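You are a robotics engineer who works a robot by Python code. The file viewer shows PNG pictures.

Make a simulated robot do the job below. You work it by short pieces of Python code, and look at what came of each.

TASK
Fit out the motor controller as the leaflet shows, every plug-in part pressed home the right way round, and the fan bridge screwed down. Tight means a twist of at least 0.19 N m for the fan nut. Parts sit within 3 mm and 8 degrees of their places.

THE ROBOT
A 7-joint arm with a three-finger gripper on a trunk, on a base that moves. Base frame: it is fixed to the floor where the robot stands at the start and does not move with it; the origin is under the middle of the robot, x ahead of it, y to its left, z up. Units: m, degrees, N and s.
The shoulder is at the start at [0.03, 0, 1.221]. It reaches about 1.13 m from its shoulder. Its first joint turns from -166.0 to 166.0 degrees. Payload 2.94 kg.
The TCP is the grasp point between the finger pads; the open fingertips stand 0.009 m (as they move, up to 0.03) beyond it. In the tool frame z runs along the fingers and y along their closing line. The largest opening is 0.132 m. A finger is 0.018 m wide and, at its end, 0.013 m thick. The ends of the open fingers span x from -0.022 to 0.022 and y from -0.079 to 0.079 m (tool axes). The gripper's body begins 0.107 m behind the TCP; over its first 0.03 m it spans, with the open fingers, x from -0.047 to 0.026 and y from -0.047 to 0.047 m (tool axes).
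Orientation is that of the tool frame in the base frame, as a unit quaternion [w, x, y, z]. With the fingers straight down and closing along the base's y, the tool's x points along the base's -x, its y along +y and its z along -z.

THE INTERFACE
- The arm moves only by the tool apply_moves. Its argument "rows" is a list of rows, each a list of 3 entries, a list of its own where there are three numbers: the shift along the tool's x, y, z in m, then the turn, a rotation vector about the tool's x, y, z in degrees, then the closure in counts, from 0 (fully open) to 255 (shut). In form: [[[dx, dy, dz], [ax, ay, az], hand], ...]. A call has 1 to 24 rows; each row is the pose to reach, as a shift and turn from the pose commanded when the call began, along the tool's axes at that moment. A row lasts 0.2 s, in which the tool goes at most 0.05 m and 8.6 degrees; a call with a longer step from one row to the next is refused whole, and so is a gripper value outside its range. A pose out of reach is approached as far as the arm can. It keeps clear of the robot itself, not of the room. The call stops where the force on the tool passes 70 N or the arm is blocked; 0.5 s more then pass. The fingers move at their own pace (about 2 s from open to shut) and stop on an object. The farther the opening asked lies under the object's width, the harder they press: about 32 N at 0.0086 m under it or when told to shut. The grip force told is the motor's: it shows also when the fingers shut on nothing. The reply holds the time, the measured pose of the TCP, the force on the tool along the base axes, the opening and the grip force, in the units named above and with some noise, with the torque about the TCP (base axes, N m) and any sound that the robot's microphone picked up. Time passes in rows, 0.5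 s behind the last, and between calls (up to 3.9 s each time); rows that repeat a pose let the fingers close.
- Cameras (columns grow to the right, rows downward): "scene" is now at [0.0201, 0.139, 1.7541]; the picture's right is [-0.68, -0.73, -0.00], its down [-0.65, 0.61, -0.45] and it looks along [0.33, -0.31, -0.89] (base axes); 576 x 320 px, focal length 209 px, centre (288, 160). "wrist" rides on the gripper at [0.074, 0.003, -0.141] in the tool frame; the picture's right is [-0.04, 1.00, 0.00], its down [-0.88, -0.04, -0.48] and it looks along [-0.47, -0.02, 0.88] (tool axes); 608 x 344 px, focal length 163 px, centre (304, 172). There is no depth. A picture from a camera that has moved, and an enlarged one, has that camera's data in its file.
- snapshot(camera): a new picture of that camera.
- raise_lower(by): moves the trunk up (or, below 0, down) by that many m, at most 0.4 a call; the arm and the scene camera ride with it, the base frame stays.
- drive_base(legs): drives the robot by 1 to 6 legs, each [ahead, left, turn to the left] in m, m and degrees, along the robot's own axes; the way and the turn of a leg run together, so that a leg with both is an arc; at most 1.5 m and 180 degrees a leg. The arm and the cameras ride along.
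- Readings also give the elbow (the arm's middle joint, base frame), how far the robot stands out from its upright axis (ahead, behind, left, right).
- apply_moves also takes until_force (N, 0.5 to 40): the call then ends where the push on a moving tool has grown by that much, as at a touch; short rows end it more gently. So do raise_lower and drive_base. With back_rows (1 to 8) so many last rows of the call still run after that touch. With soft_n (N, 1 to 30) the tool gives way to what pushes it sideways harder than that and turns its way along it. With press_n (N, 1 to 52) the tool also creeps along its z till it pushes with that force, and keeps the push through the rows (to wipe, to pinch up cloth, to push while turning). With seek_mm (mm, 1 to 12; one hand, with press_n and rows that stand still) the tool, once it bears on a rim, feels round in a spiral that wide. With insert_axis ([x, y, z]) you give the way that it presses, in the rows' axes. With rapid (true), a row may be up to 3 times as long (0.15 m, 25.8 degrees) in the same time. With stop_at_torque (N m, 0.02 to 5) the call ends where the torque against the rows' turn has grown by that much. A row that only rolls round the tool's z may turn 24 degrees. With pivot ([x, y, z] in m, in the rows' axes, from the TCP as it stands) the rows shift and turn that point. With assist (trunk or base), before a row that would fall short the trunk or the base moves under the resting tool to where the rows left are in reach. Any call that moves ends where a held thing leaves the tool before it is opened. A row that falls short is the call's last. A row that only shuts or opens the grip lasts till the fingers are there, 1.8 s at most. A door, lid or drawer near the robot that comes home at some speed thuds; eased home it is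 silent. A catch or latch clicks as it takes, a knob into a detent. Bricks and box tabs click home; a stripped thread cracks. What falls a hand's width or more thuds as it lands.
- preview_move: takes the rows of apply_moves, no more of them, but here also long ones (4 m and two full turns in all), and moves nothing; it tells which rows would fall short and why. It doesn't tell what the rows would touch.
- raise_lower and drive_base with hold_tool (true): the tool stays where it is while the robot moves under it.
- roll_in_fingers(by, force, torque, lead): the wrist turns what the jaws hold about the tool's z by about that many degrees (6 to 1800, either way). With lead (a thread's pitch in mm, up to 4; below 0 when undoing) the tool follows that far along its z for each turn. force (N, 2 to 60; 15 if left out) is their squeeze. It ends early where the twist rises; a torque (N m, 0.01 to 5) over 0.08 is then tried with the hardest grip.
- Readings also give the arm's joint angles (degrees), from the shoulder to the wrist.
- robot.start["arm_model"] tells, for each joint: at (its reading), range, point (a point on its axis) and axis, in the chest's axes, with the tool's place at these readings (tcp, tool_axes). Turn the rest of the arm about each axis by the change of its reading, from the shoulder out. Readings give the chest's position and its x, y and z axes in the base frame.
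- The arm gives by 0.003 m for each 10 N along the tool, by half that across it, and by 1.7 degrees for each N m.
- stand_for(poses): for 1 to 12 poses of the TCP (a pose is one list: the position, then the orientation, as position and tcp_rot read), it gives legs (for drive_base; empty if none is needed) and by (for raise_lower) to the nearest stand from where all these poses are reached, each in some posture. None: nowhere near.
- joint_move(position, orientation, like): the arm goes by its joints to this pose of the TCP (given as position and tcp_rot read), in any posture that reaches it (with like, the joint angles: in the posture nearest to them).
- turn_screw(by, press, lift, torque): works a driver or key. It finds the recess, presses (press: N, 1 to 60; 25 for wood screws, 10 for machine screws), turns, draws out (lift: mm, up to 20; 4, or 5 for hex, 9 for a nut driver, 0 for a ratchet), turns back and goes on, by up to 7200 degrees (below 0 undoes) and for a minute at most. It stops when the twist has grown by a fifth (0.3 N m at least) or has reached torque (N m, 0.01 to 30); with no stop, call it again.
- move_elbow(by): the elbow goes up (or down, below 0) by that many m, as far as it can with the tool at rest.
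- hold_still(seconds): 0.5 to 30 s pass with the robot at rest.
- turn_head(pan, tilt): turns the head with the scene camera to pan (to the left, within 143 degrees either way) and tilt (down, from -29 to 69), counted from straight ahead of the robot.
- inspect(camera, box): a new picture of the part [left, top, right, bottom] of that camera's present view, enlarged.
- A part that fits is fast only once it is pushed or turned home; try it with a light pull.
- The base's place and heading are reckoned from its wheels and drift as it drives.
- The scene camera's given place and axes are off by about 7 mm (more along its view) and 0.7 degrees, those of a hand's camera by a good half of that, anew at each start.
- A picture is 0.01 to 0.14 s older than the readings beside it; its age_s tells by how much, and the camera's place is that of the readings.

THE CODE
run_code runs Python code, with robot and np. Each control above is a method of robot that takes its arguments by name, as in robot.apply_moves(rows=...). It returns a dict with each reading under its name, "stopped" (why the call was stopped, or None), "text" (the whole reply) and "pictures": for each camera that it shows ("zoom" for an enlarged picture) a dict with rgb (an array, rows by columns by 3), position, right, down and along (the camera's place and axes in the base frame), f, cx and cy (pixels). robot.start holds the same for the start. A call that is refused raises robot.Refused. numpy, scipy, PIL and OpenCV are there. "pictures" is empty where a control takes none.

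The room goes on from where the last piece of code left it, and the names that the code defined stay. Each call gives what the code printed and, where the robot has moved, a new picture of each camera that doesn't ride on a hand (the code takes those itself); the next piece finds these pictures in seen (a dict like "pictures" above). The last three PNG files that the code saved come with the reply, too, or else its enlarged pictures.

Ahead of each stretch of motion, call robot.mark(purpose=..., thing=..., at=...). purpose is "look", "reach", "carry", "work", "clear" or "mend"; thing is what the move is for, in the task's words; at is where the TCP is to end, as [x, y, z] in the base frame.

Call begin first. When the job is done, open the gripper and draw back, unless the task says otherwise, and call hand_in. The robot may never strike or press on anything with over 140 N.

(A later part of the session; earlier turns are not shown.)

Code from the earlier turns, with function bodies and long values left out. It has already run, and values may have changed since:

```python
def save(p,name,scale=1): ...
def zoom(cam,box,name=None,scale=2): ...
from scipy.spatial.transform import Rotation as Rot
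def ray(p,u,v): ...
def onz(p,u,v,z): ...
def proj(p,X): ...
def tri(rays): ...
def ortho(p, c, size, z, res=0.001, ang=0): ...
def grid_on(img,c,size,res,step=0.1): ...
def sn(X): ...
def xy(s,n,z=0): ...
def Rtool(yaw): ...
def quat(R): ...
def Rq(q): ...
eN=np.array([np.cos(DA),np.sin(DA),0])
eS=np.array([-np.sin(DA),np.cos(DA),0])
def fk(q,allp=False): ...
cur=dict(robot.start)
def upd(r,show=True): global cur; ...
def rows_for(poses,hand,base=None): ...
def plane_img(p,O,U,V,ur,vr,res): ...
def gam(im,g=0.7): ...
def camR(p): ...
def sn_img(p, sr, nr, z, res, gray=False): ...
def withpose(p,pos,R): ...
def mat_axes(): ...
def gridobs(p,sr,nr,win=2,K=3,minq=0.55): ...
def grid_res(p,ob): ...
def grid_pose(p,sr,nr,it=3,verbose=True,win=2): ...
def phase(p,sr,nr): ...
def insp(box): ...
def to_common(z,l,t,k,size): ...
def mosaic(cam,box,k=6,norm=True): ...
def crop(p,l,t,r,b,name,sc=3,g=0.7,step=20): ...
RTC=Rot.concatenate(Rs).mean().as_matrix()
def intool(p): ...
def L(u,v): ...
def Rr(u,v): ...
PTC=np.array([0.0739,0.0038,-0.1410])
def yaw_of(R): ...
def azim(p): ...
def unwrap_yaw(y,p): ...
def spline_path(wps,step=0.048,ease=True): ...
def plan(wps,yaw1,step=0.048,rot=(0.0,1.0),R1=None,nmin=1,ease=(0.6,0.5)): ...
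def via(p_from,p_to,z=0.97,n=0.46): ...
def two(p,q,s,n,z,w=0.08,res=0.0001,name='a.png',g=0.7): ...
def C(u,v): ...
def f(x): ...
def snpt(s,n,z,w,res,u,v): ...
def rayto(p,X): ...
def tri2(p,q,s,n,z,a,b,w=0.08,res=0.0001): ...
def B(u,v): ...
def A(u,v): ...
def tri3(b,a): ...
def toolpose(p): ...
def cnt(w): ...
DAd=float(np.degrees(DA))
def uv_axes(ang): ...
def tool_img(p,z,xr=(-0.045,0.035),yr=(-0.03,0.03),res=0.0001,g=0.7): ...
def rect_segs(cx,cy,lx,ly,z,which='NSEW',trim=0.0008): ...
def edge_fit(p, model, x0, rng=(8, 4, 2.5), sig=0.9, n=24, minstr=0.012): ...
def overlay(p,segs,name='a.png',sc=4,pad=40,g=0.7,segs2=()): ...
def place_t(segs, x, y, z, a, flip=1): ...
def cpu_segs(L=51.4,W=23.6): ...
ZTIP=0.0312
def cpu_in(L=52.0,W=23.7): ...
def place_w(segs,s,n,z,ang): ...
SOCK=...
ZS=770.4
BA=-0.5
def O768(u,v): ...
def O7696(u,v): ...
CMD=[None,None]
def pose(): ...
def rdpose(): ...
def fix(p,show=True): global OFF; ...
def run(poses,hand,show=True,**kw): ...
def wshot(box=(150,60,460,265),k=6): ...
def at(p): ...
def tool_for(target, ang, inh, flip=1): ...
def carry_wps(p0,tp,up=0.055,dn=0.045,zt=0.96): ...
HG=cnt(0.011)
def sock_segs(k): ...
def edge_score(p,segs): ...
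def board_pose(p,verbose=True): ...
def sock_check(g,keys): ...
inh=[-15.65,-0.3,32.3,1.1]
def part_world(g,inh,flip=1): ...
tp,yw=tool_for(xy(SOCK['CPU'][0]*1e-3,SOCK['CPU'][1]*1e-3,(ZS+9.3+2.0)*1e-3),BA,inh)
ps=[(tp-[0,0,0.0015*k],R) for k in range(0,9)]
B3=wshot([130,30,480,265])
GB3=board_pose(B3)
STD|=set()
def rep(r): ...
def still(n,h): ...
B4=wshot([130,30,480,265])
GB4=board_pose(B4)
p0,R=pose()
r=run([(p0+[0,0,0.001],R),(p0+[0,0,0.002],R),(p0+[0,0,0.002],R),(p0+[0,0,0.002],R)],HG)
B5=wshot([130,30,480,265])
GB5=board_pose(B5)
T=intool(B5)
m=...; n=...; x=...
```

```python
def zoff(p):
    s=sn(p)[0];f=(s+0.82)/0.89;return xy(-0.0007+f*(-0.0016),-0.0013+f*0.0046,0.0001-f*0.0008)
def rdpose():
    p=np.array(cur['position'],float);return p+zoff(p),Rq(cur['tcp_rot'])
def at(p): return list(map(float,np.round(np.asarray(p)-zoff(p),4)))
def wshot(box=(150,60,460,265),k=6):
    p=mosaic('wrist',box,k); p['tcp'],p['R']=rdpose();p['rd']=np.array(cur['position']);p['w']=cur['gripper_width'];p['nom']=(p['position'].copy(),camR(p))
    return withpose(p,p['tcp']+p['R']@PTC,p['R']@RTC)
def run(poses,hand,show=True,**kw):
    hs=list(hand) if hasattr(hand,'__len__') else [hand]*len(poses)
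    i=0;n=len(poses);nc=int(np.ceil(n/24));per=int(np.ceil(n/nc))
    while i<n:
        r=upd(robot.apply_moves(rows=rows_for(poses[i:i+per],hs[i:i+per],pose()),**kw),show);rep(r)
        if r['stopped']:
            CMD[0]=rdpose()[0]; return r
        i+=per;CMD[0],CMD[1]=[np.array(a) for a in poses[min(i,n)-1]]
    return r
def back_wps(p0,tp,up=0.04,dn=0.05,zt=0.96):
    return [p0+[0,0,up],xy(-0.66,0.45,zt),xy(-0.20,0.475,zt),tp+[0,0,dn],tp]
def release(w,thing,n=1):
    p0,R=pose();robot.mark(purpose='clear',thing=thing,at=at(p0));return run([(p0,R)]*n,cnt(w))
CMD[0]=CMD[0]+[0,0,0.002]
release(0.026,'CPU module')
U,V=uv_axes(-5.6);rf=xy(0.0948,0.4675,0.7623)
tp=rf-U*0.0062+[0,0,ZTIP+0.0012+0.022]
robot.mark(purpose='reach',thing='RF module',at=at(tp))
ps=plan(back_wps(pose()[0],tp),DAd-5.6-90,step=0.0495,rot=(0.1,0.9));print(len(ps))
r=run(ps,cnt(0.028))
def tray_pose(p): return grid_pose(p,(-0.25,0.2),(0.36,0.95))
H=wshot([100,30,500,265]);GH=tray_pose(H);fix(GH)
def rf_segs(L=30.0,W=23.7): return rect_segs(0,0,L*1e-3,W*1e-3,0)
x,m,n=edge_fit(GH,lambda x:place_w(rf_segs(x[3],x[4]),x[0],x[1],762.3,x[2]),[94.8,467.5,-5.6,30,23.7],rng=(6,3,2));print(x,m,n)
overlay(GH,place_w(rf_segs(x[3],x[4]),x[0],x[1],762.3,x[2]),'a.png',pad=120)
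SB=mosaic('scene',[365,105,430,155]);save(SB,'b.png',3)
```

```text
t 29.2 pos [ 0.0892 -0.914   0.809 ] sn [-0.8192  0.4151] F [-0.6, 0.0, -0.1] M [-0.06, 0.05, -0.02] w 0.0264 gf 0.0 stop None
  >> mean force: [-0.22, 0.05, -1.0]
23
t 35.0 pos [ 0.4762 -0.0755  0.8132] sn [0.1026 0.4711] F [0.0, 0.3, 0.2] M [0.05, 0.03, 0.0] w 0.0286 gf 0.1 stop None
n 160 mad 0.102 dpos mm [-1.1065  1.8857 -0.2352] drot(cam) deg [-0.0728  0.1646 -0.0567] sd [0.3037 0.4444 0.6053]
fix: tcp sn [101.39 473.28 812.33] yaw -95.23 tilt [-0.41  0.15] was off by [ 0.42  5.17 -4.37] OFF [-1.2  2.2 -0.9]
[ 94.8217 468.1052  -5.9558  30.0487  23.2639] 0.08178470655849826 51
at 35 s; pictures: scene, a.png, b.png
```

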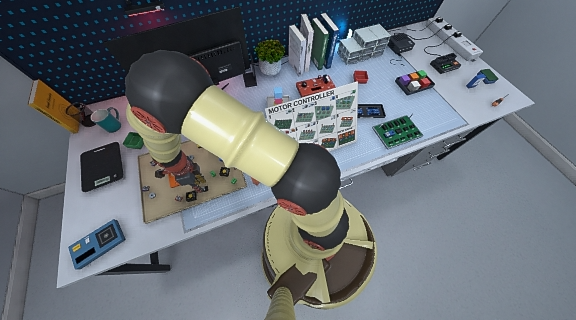

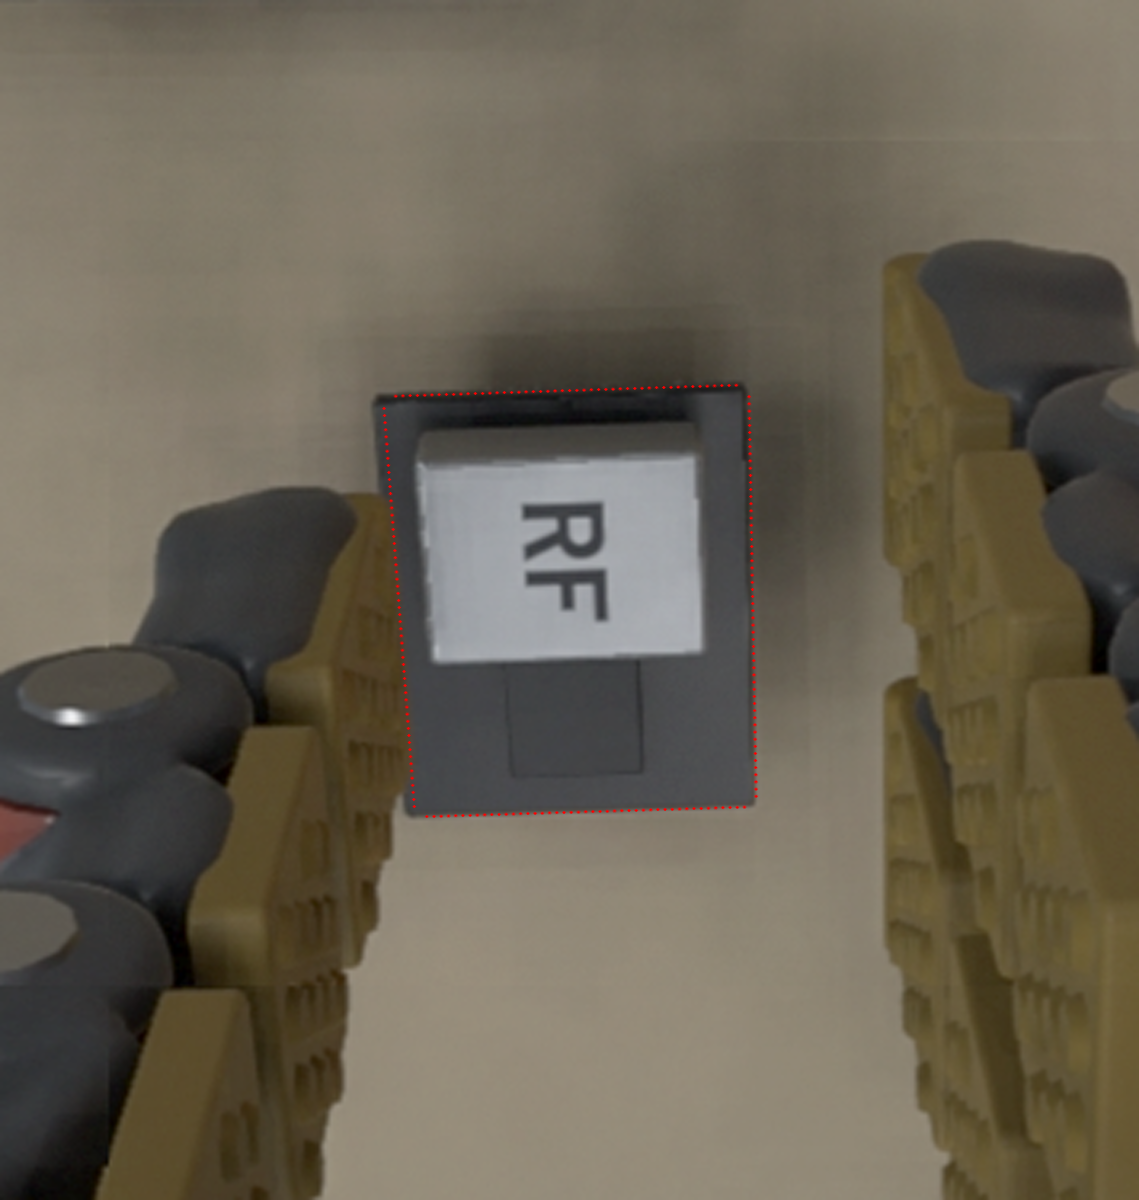

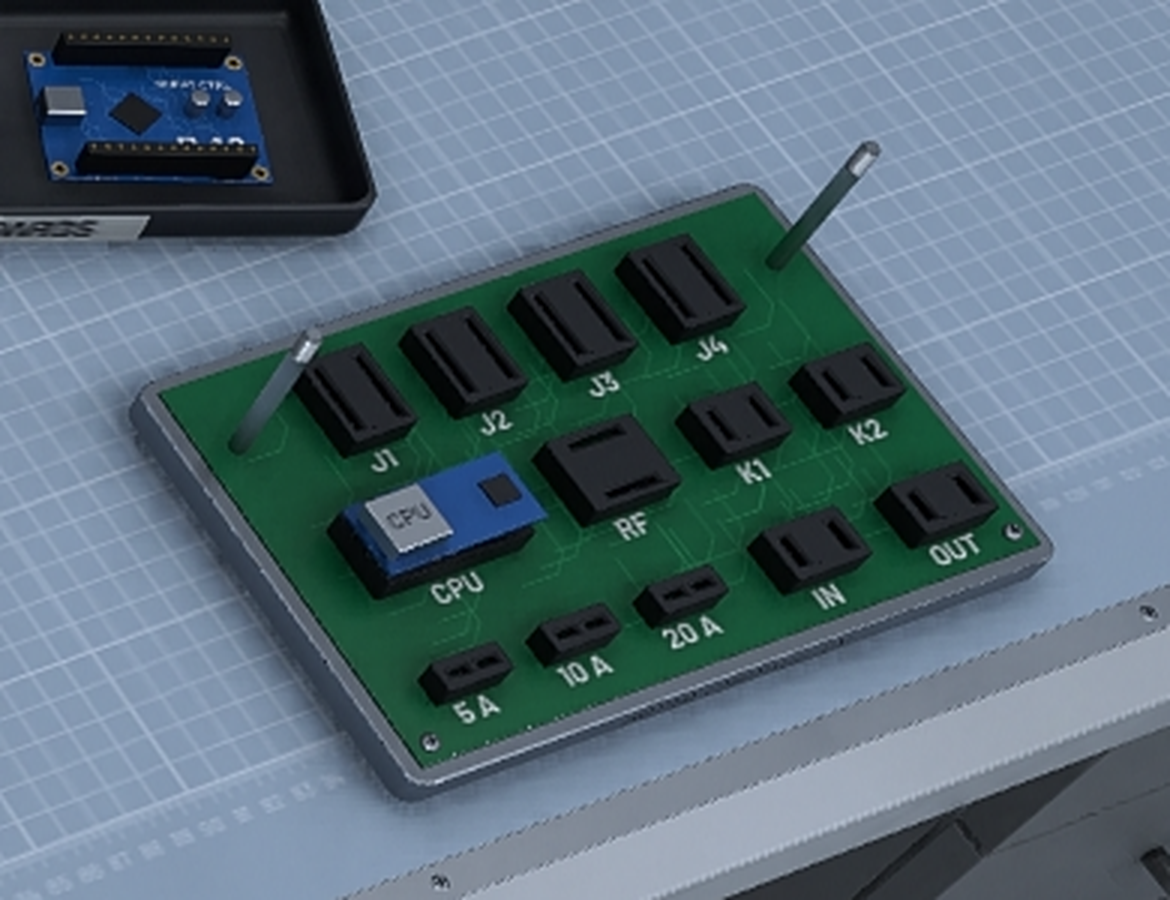

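```python
RCR=[Rq(cur['tcp_rot'])]
def run(poses,hand,show=True,**kw):
    hs=list(hand) if hasattr(hand,'__len__') else [hand]*len(poses)
    i=0;n=len(poses);nc=int(np.ceil(n/24));per=int(np.ceil(n/nc))
    while i<n:
        rows=rows_for(poses[i:i+per],hs[i:i+per],pose())
        r=upd(robot.apply_moves(rows=rows,**kw),show);rep(r)
        RCR[0]=RCR[0]@Rot.from_rotvec(np.radians(rows[-1][1])).as_matrix()
        if r['stopped']:
            CMD[0]=rdpose()[0];CMD[1]=np.array(poses[min(i+per,n)-1][1])
            if 'measured one' in r['stopped']: RCR[0]=Rq(cur['tcp_rot']);CMD[1]=RCR[0].copy()
            return r
        i+=per;CMD[0],CMD[1]=[np.array(a) for a in poses[min(i,n)-1]]
    return r
def transit(wfun,tp,yw,hand,rot=(0.08,0.9),**kw):
    CMD[1]=RCR[0].copy();p0=pose()[0];dz=zoff(tp)-zoff(p0)
    ps=plan(wfun(p0,tp-dz,**kw),yw,step=0.0495,rot=rot)
    hs=hand(len(ps)) if callable(hand) else hand
    r=run(ps,hs)
    if not r['stopped']: CMD[0]=np.array(tp)
    return r
def nomtcp(p):
    pos,R=p['nom'];Rt=R@RTC.T;q=pos-Rt@PTC;return q+zoff(q)
def descend(g,yw,hand,step=0.008):
    p0=pose()[0];mid=np.array([g[0],g[1],p0[2]-0.4*(p0[2]-g[2])])
    return run(plan([mid,g],yw,step=step,rot=(0,0.5),ease=(1,0.5)),hand)
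ang=-5.9;U,V=uv_axes(ang);rf=xy(0.09465,0.4679,0.7623)
g=rf-U*0.0062+[0,0,ZTIP+0.0012]
robot.mark(purpose='reach',thing='RF module',at=at(g))
descend(g,DAd+ang-90,cnt(0.028))
H=wshot([100,30,500,265]);GH=tray_pose(H);fix(GH);print(sn(nomtcp(H)),sn(H['tcp']))
T=intool(H)
x,m,n=edge_fit(T,lambda x:place_t(rf_segs(x[3],x[4]),x[0],x[1],32.4,x[2]),[-6.2,0,0,30.1,23.7],rng=(8,4,2));print(x,m,n)
overlay(T,place_t(rf_segs(x[3],x[4]),x[0],x[1],32.4,x[2]),'a.png',pad=100);
```

```text
t 36.3 pos [ 0.4713 -0.0735  0.7957] sn [0.1027 0.4658] F [-1.0, -0.1, 0.4] M [-0.03, -0.01, -0.01] w 0.0286 gf 0.0 stop None
n 119 mad 0.102 dpos mm [-0.2201  1.1086 -0.2795] drot(cam) deg [-0.0714  0.1062 -0.1358] sd [0.3755 0.5477 0.7375]
fix: tcp sn [101.1  468.93 794.78] yaw -96.27 tilt [-0.12  0.27] was off by [0.28 0.39 0.08] OFF [-1.6  3.1 -0.9]
[0.0994 0.4688 0.7944] [0.1004 0.4693 0.795 ]
[-6.2907 -0.9052 -0.7501 29.9694 23.5948] 0.08221878006129058 58
at 36 s; pictures: scene, a.png
```

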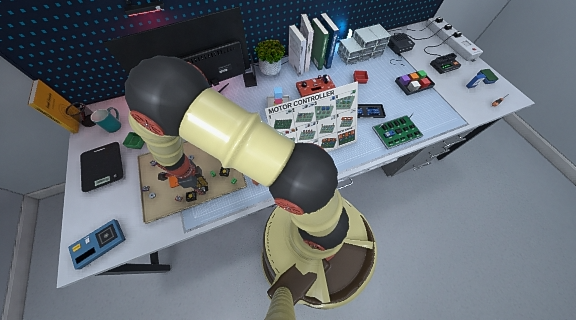

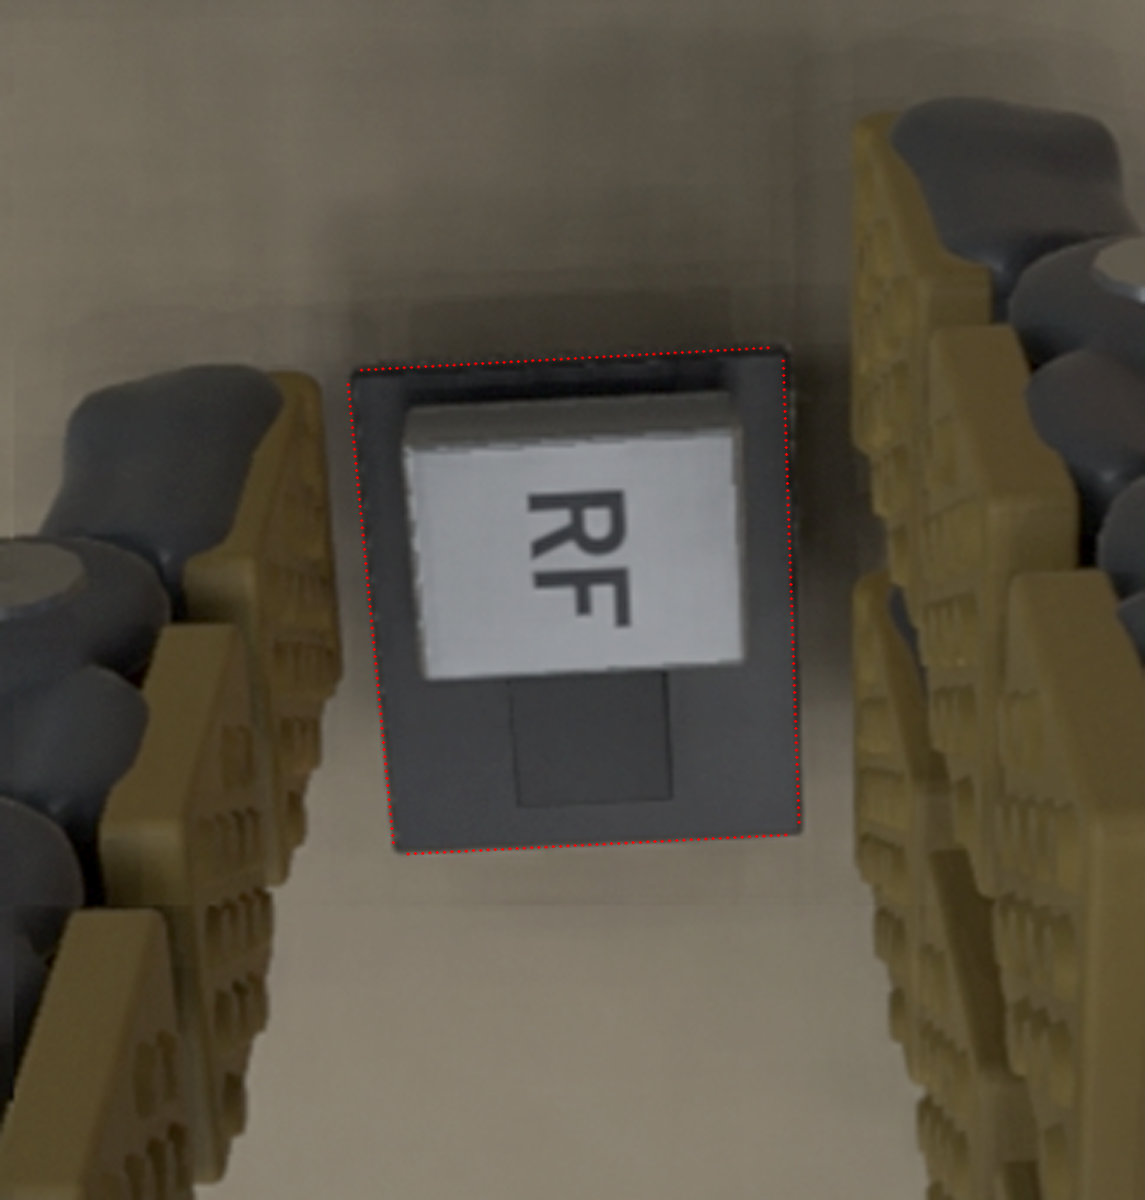

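```python
def grip(w,d=(0,0,0),a=0.0):
    p0,R=pose();p=p0+R@(np.array(d)*1e-3);R1=R@Rot.from_rotvec([0,0,np.radians(a)]).as_matrix()
    return run([(p,R1)]*3,cnt(w))
HG=cnt(0.011)
grip(0.011,(0,-0.8,0.2),-0.5)
def can_segs(cx,L,W,h=6.0): return rect_segs(cx*1e-3,0,L*1e-3,W*1e-3,h*1e-3,'E')
def rf_in(L=30.1,W=23.7):
    a,b=L/2e3,W/2e3
    return [np.array([[-a,-b+.001,0],[-a,0.006,0]]),np.array([[a,-0.008,0],[a,0.007,0]]),np.array([[-a+.0005,-b,0],[-a+0.003,-b,0]])]+rect_segs(0.0055,0,0.0087,0.0087,0.001,'NS')
H=wshot([230,120,380,210]);T=intool(H)
x,m,n=edge_fit(T,lambda x:place_t(rf_in(),x[0],x[1],32.8,x[2]),[-6.3,0,0],rng=(6,3,2));print(x,m,n)
overlay(T,place_t(rf_in(),x[0],x[1],32.8,x[2]),'a.png',pad=80,segs2=place_t(rf_segs(30.1),x[0],x[1],32.8,x[2]));
```

```text
t 37.0 pos [ 0.4696 -0.0727  0.7945] sn [0.1028 0.4639] F [-0.9, -0.4, 1.7] M [-0.02, 0.02, 0.02] w 0.018 gf 16.0 stop None
  >> mean force: [0.01, -0.05, 0.75]
[-5.8556  0.1943  0.5545] 0.270468414444171 27
at 37 s; pictures: scene, a.png
```

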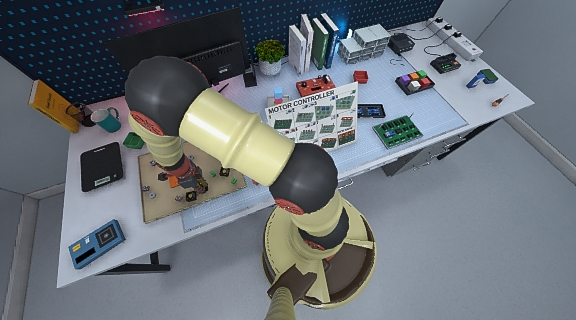

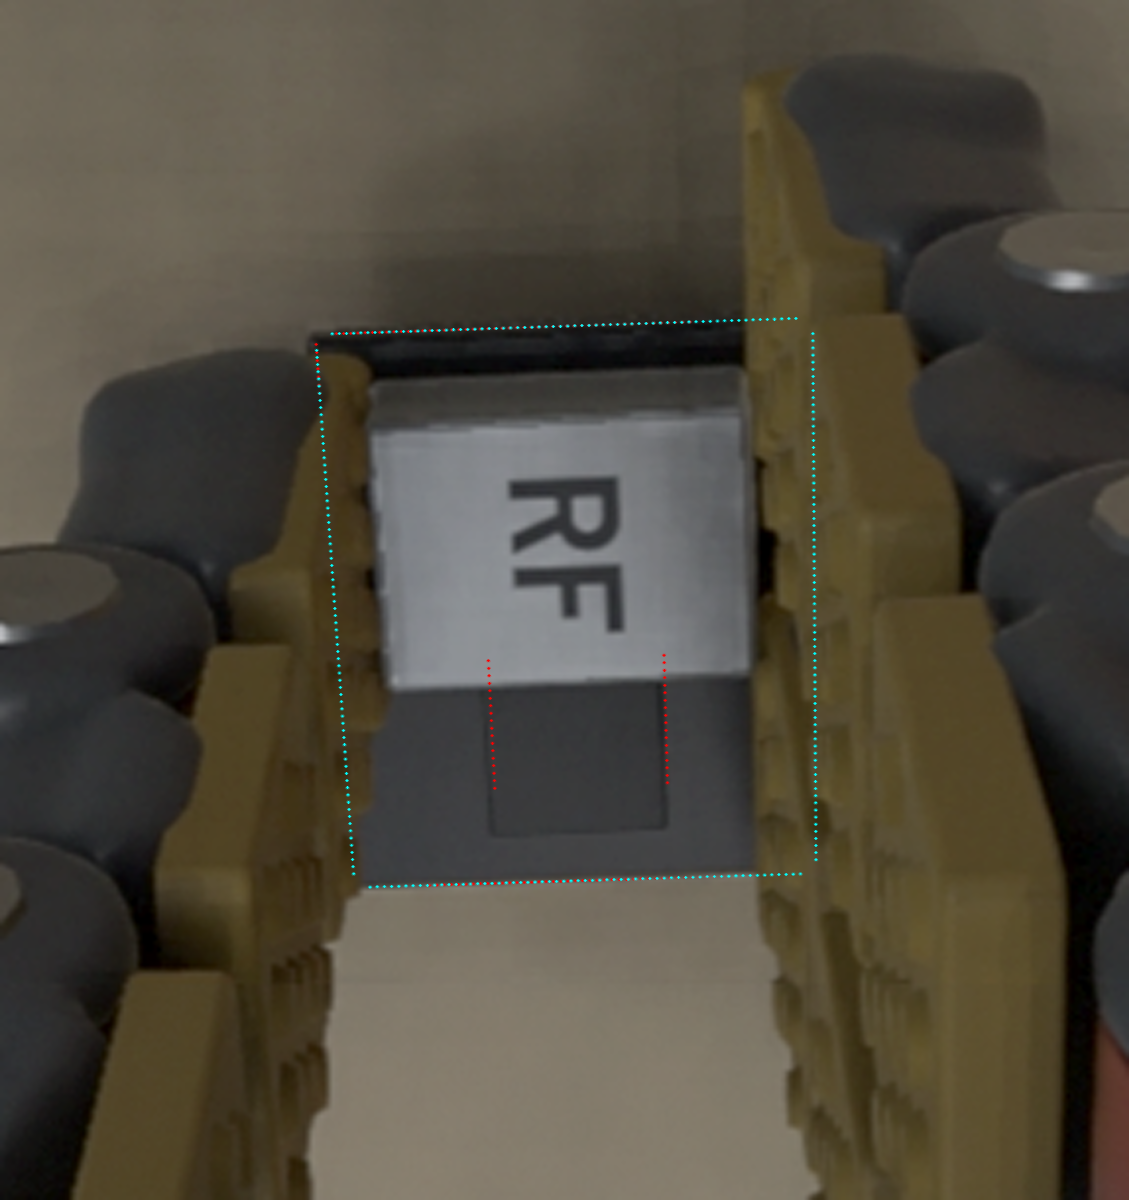

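```python
def sock_pose(k,inh,hgt,gap,flip=1,ang=None):
    return tool_for(xy(SOCK[k][0]*1e-3,SOCK[k][1]*1e-3,(ZS+hgt+gap)*1e-3),BA if ang is None else ang,inh,flip)
def bshot(keys=(),verbose=False):
    B=wshot([130,30,480,265]);GB=board_pose(B,verbose);fix(GB)
    if keys: sock_check(GB,keys)
    return GB
inh=[-6.0,0.05,32.8,0.5]
tp,yw=sock_pose('RF',inh,10,10)
robot.mark(purpose='carry',thing='RF module',at=at(sock_pose('RF',inh,10,1)[0]))
r=transit(carry_wps,tp+eN*0.003,yw,HG)
GB=bshot(['K1','K2','OUT']);T=intool(GB)
x,m,n=edge_fit(T,lambda x:place_t(rf_in(),x[0],x[1],32.8,x[2]),[-5.9,0,0.5],rng=(4,3,2));print(x,m,n)
print(part_world(GB,inh),SOCK['RF'])
overlay(T,place_t(rf_in(),x[0],x[1],32.8,x[2]),'a.png',pad=140);
```

```text
t 40.2 pos [ 0.2801 -0.5548  0.959 ] sn [-0.4152  0.4625] F [0.0, -0.1, 0.2] M [-0.03, 0.02, 0.04] w 0.018 gf 19.3 stop None
t 43.7 pos [ 0.0606 -0.9807  0.8216] sn [-0.8917  0.4127] F [0.0, 1.0, 0.6] M [-0.03, -0.01, -0.03] w 0.018 gf 19.3 stop None
fix: tcp sn [-891.51  410.89  821.51] yaw -90.20 tilt [0.09 0.28] was off by [-1.61 -4.86 -1.69] OFF [ 0.2 -1.8 -0.1]
[('K1', [-0.04, -0.12], 0.19), ('K2', [0.05, -0.06], 0.02), ('OUT', [0.38, 0.03], 0.28)]
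[-5.9244  0.2614  1.3113] 0.4556349645393985 24
(array([-897.45,  411.08,  788.7 ]), -0.7) (-895.9, 412.8, 29.7, 25.7)
at 44 s; pictures: scene, a.png
```

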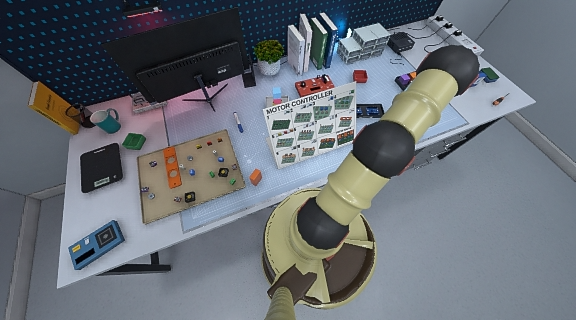

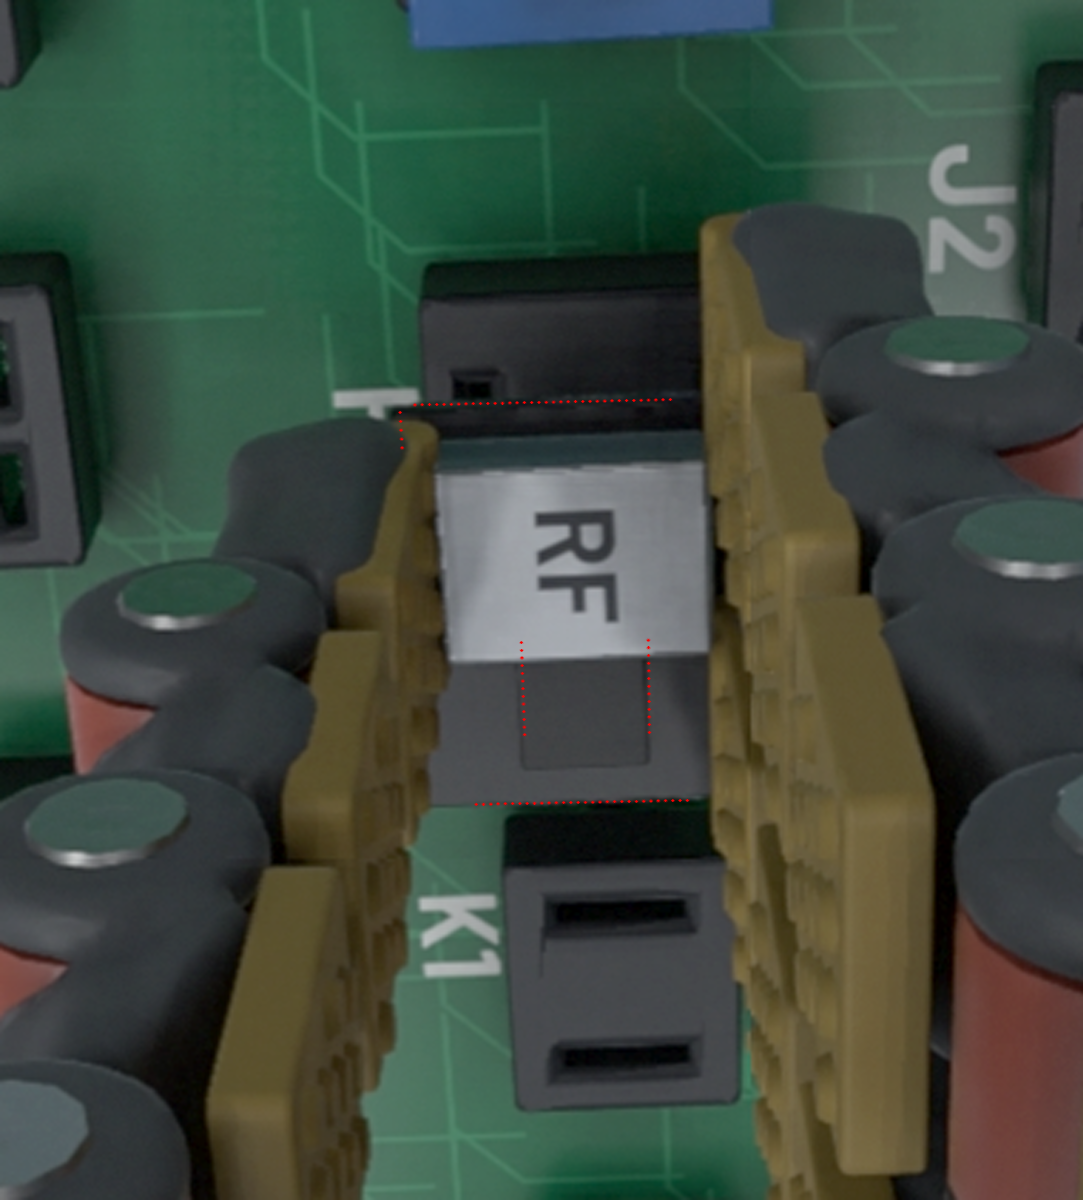

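```python
TAN=xy(0.42,0.9)
def lineup(k,inh,hgt,hand,keys=(),gap=1.2,flip=1):
    tp,yw=sock_pose(k,inh,hgt,gap,flip);d=tp-pose()[0]
    comp=TAN*0.0007 if d@TAN>0.0003 else 0*TAN
    descend(tp+comp,yw,hand,step=0.005)
    GB=bshot(keys);c,a=part_world(GB,inh,flip);err=np.array([c[0]-SOCK[k][0],c[1]-SOCK[k][1],c[2]-hgt-ZS,a-BA]);print('err s,n,gap,ang',np.round(err,2))
    return GB,err
def press(thing,hand,n=20,seek=2,depth=0.007):
    robot.mark(purpose='work',thing=thing,at=at(pose()[0]-[0,0,depth]))
    r=upd(robot.apply_moves(rows=still(6,hand),press_n=n,seek_mm=seek));rep(r)
    CMD[0]=rdpose()[0];RCR[0]=Rq(cur['tcp_rot']);CMD[1]=RCR[0].copy();return r
def pull(thing,hand,d=0.002):
    p0,R=pose();robot.mark(purpose='work',thing=thing,at=at(p0+[0,0,d]))
    return run([(p0+[0,0,d/2],R)]+[(p0+[0,0,d],R)]*2,hand)
inh=[-6.05,0.1,32.8,0.8]
GB,err=lineup('RF',inh,10,HG,['K1','K2'])
if np.hypot(err[0],err[1])<0.9:
    r=press('RF module',HG);GB=bshot();print(part_world(GB,inh))
overlay(GB,sock_segs('RF')+sock_segs('K1'),'a.png',pad=80);
```

```text
t 44.5 pos [ 0.063  -0.9786  0.8145] sn [-0.8889  0.4142] F [-0.1, 0.4, 0.2] M [-0.05, 0.0, -0.02] w 0.018 gf 18.9 stop None
fix: tcp sn [-889.65  413.18  814.62] yaw -89.68 tilt [-0.14 -0.06] was off by [-0.09 -0.12  0.22] OFF [-0.8 -1.   0.1]
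[('K1', [-0.01, -0.05], 0.04), ('K2', [0.04, -0.09], 0.25)]
err s,n,gap,ang [0.12 0.47 1.43 0.02]
t 48.0 pos [ 0.0637 -0.9793  0.8065] sn [-0.8893  0.4151] F [0.0, 1.2, -0.4] M [0.06, 0.0, -0.02] w 0.018 gf 20.0 stop stopped in row 6: it sank and bears again, or is held from two sides; the commanded pose is now the measured one
  >> mean force: [-0.25, 1.16, 8.05] | the tool went since the first touch: [-0.0002, -0.0002, -0.0063] | heard: snap | stopped in row 6: it sank and bears again, or is held from two sides; the commanded pose is now the measured one
fix: tcp sn [-890.31  413.1   806.62] yaw -90.22 tilt [0.19 0.07] was off by [-0.47 -0.33 -0.04] OFF [-1.  -2.   0.1]
(array([-896.25,  413.22,  773.8 ]), -1.02)
at 48 s; pictures: scene, a.png
```

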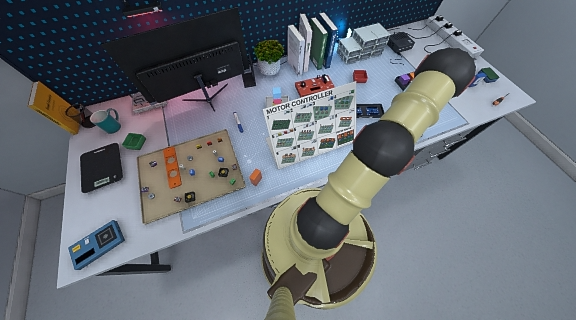

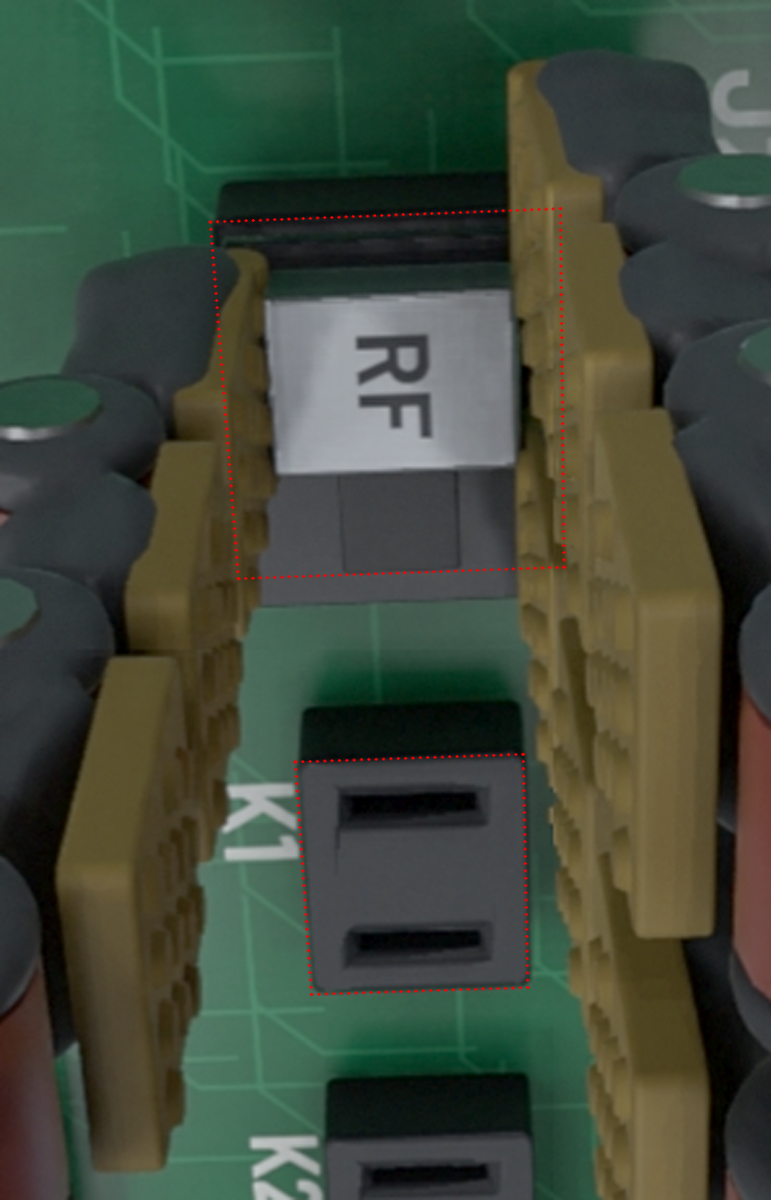

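```python
r=pull('RF module',HG)
def held(r): return r['contact_force'][2]<-2.0
def box_top(L,W): return rect_segs(0,0,L*1e-3,W*1e-3,0,trim=0.0015)
BIAS_BACK=-eN*0.004+np.array([0,0,0.002]);BIAS_GO=eN*0.007+eS*0.001+np.array([0,0,0.001])
def reach(thing,c,ang,ztcp,w,flip=1,hover=0.028,box=(100,30,500,265),**kw):
    g=xy(c[0]*1e-3,c[1]*1e-3,ztcp*1e-3);robot.mark(purpose='reach',thing=thing,at=at(g))
    r=transit(back_wps,g+[0,0,hover]+BIAS_BACK,DAd+ang-90+(0 if flip==1 else 180),cnt(w),**kw)
    return tshot(box)
def tshot(box=(100,30,500,265)):
    H=wshot(box)
    pr=(H['tcp']+nomtcp(H))/2;H=withpose(H,pr+H['R']@PTC,camR(H))
    try:
        G=tray_pose(H);d=toolpose(G)[0]-pr
        if np.linalg.norm(d)>0.004: print('grid fit rejected',d);G=H
    except Exception as e: print('no grid',e);G=H
    fix(G);return G
def fit_w(G,segf,x0,z,rng=(8,4,2),name='a.png',pad=110):
    x,m,n=edge_fit(G,lambda x:place_w(segf(*x[3:]),x[0],x[1],z,x[2]),x0,rng=rng);print('fit',np.round(x,2),round(m,2),n)
    if name: overlay(G,place_w(segf(*x[3:]),x[0],x[1],z,x[2]),name,pad=pad)
    return x
def fit_t(G,segf,x0,z,flip=1,rng=(6,3,2),name='a.png',pad=90):
    T=intool(G);x,m,n=edge_fit(T,lambda x:place_t(segf(*x[3:]),x[0],x[1],z,x[2],flip),x0,rng=rng);print('in tool',np.round(x,2),round(m,2),n)
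    if name: overlay(T,place_t(segf(*x[3:]),x[0],x[1],z,x[2],flip),name,pad=pad)
    return x
if held(r):
    release(0.026,'RF module')
    G=reach('relay',(124.55,566.1),82.3,795.2,0.027)
    x=fit_w(G,box_top,[124.55,566.1,82.3,21.6,16.5],777.9)
```

```text
t 48.7 pos [ 0.0637 -0.9793  0.8064] sn [-0.8893  0.4151] F [0.3, 0.9, -5.4] M [0.06, -0.01, -0.02] w 0.018 gf 18.9 stop None
t 50.4 pos [ 0.0633 -0.9793  0.8087] sn [-0.8894  0.4147] F [-0.1, -0.3, 0.0] M [0.0, -0.01, -0.01] w 0.0264 gf 0.0 stop None
  >> mean force: [-0.08, 0.52, -0.37]
t 53.5 pos [ 0.3022 -0.4996  0.9573] sn [-0.3557  0.463 ] F [-0.3, 0.4, 0.4] M [0.02, 0.01, 0.0] w 0.0264 gf 0.0 stop None
t 56.5 pos [ 0.5667 -0.0836  0.824 ] sn [0.128  0.5584] F [0.7, 0.2, 0.3] M [0.01, 0.01, 0.01] w 0.0264 gf 0.1 stop None
n 494 mad 0.075 dpos mm [0.0466 1.3449 0.4864] drot(cam) deg [-0.1043  0.146  -0.1205] sd [0.2662 0.1554 0.1194]
fix: tcp sn [127.46 561.37 823.61] yaw -7.60 tilt [-0.15  0.37] was off by [ 2.91 -0.73 -1.59] OFF [-0.5  3.  -0.4]
fit [124.65 566.04  82.58  21.37  16.66] 0.05 35
at 56 s; pictures: scene, a.png
```

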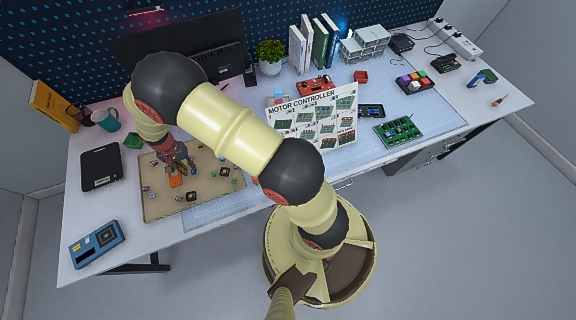

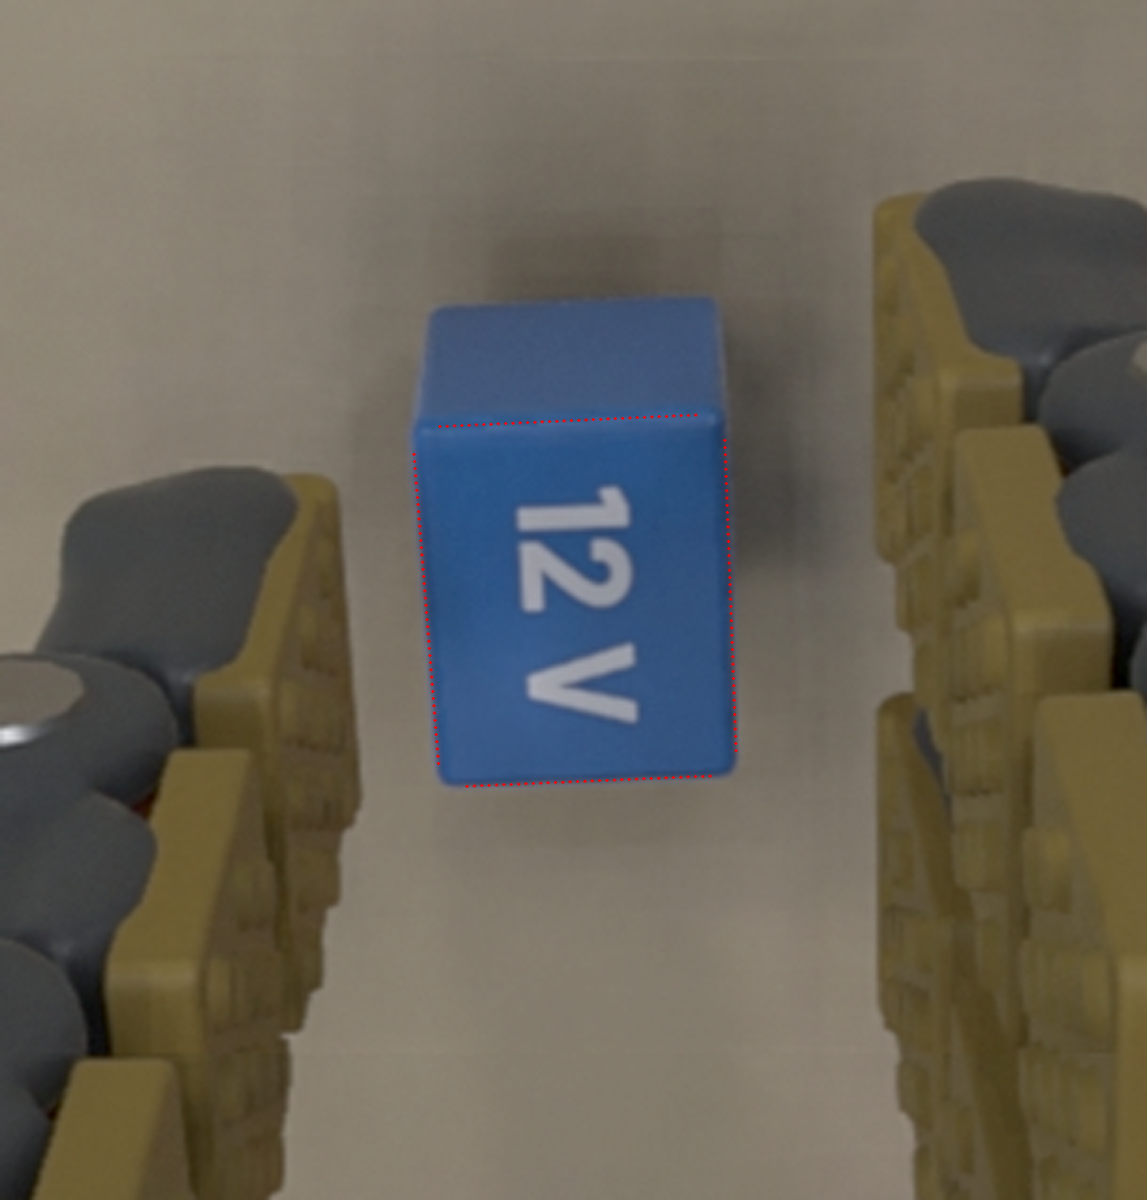

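```python
def pick(c,ang,ztcp,wopen,wgrip,flip=1,step=0.009):
    g=xy(c[0]*1e-3,c[1]*1e-3,ztcp*1e-3);yw=DAd+ang-90+(0 if flip==1 else 180)
    p0=pose()[0];mid=np.array([g[0],g[1],p0[2]-0.4*(p0[2]-g[2])])
    ps=plan([mid,g],yw,step=step,rot=(0,0.5),ease=(1,0.5))
    r=run(ps+[ps[-1]]*3,[cnt(wopen)]*(len(ps)+1)+[cnt(wgrip)]*2)
    return tshot()
HG=cnt(0.009)
G=pick(x[:2],x[2],795.2,0.027,0.009)
zt=sn(toolpose(G)[0])[2]*1e3-777.9;print(zt)
def ends(L,W): return rect_segs(0,0,L*1e-3,W*1e-3,0,'EW',trim=0.002)+rect_segs(0,0,L*1e-3,W*1e-3,0,'NS',trim=0.002)
x=fit_t(G,box_top,[0,0,0,21.4,16.66],zt)
```

```text
t 59.6 pos [ 0.569  -0.0873  0.7945] sn [0.1254 0.5618] F [0.2, 0.6, 0.2] M [0.04, 0.01, -0.03] w 0.0172 gf 23.3 stop None
  >> mean force: [0.0, 0.0, -0.03]
n 279 mad 0.075 dpos mm [0.1064 1.0351 0.557 ] drot(cam) deg [-0.0742  0.143  -0.1568] sd [0.3976 0.3113 0.3091]
fix: tcp sn [123.71 565.94 795.  ] yaw -7.57 tilt [ 0.12 -0.16] was off by [-0.94 -0.1  -0.2 ] OFF [-1.6  4.1  0.5]
17.100088258784695
in tool [ 0.03 -0.05 -0.24 21.47 16.63] 0.21 40
at 60 s; pictures: scene, a.png
```

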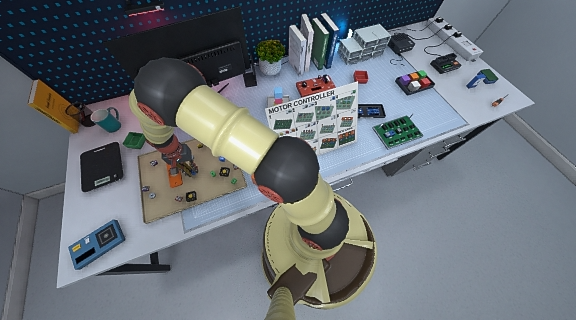

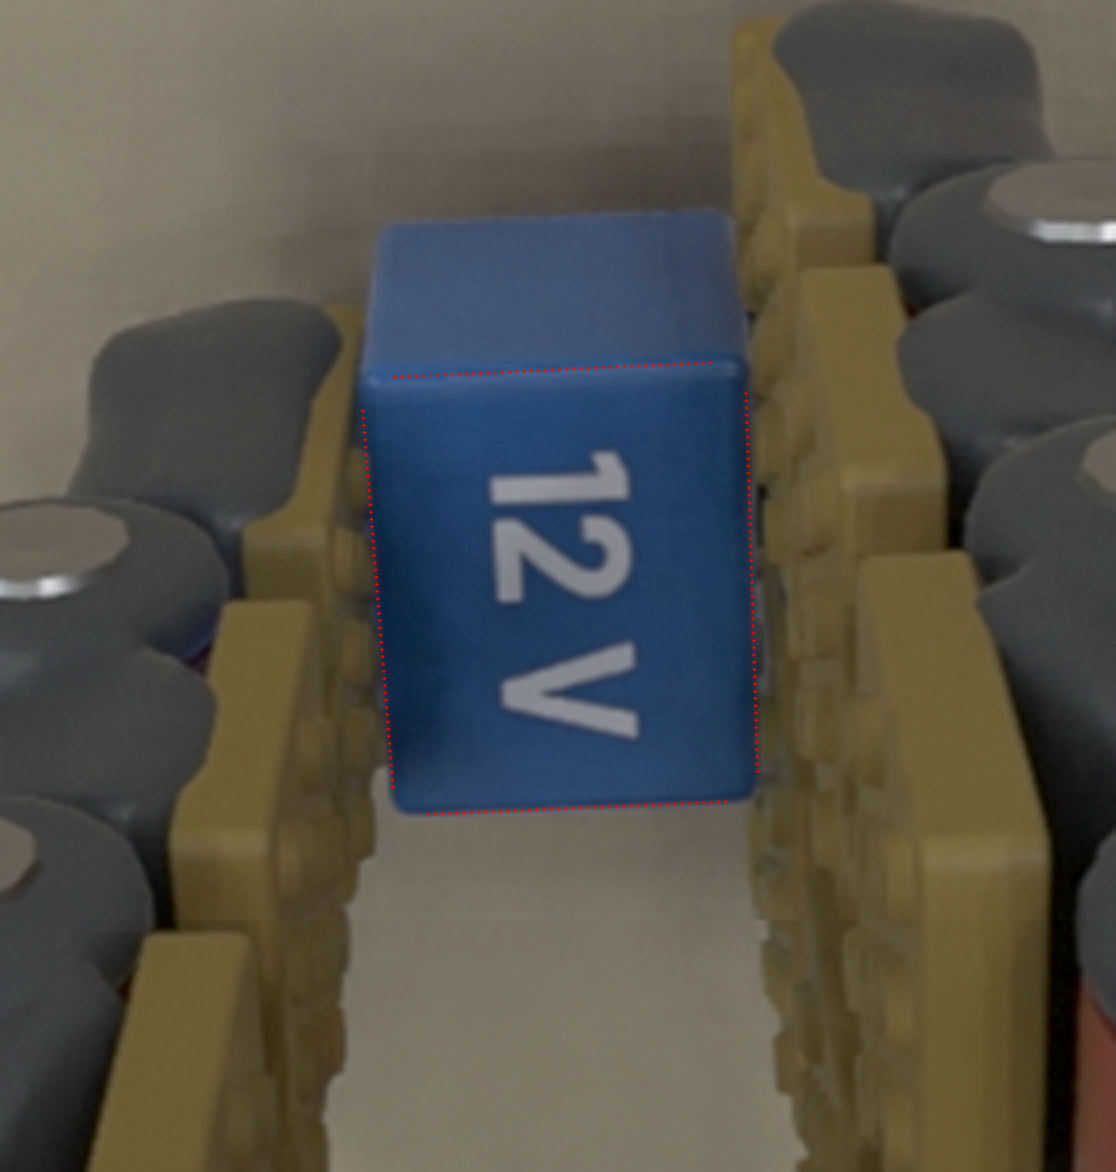

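```python
def carry_to(k,thing,inh,hgt,hand,flip=1,gap=11,**kw):
    tp,yw=sock_pose(k,inh,hgt,gap,flip)
    robot.mark(purpose='carry',thing=thing,at=at(sock_pose(k,inh,hgt,1,flip)[0]))
    r=transit(carry_wps,tp+BIAS_GO,yw,hand,**kw)
    return bshot()
def refit(G,segs,inh,flip=1,name=None):
    T=intool(G);x,m,n=edge_fit(T,lambda x:place_t(segs,x[0],x[1],inh[2],x[2],flip),[inh[0],inh[1],inh[3]],rng=(4,3,2));print('in hand now',np.round(x,2),round(m,2),n)
    if name: overlay(T,place_t(segs,x[0],x[1],inh[2],x[2],flip),name,pad=120)
    return x
def seat(k,thing,segs,inh,hgt,hand,keys=(),flip=1,GB=None):
    x=refit(GB,segs,inh,flip)
    if np.hypot(x[0]-inh[0],x[1]-inh[1])>0.6: print('part moved in hand');refit(GB,segs,inh,flip,'a.png');return None
    GB,err=lineup(k,inh,hgt,hand,keys,flip=flip)
    overlay(GB,sock_segs(k),'b.png',pad=120)
    if np.hypot(err[0],err[1])>1.0: return None
    r=press(thing,hand);GB=bshot();c,a=part_world(GB,inh,flip);print('seated',c,a,'sunk',round(ZS+hgt-c[2],2))
    refit(GB,segs,inh,flip,'a.png');return r
inh=[0.03,-0.05,17.1,-0.2];RS=box_top(21.45,16.63)
GB=carry_to('K1','relay',inh,25.8,HG)
r=seat('K1','relay',RS,inh,25.8,HG,['K2'],GB=GB)
```

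```text
t 63.2 pos [ 0.2799 -0.5358  0.962 ] sn [-0.3975  0.4554] F [0.4, -0.1, 0.1] M [0.0, -0.01, 0.01] w 0.0172 gf 23.5 stop None
t 67.0 pos [ 0.0499 -1.03    0.8282] sn [-0.9415  0.4206] F [0.4, 0.1, -0.2] M [0.04, 0.02, -0.02] w 0.0172 gf 23.0 stop None
fix: tcp sn [-942.46  419.26  827.91] yaw -90.60 tilt [-0.32  0.22] was off by [-3.63 -0.19  2.61] OFF [-0.9 -1.4 -0.3]
in hand now [-0.04 -0.05 -0.59] 0.6 38
t 68.5 pos [ 0.0462 -1.0261  0.8148] sn [-0.9392  0.4158] F [-0.8, -2.1, 0.1] M [0.18, -0.1, 0.0] w 0.0172 gf 23.0 stop None
fix: tcp sn [-939.05  413.48  814.81] yaw -90.60 tilt [-0.08  0.31] was off by [0.78 1.03 0.31] OFF [ 0.2 -2.3  0. ]
[('K2', [0.05, -0.08], 0.2)]
err s,n,gap,ang [0.75 1.12 1.51 0.1 ]
at 68 s; pictures: scene, b.png
```

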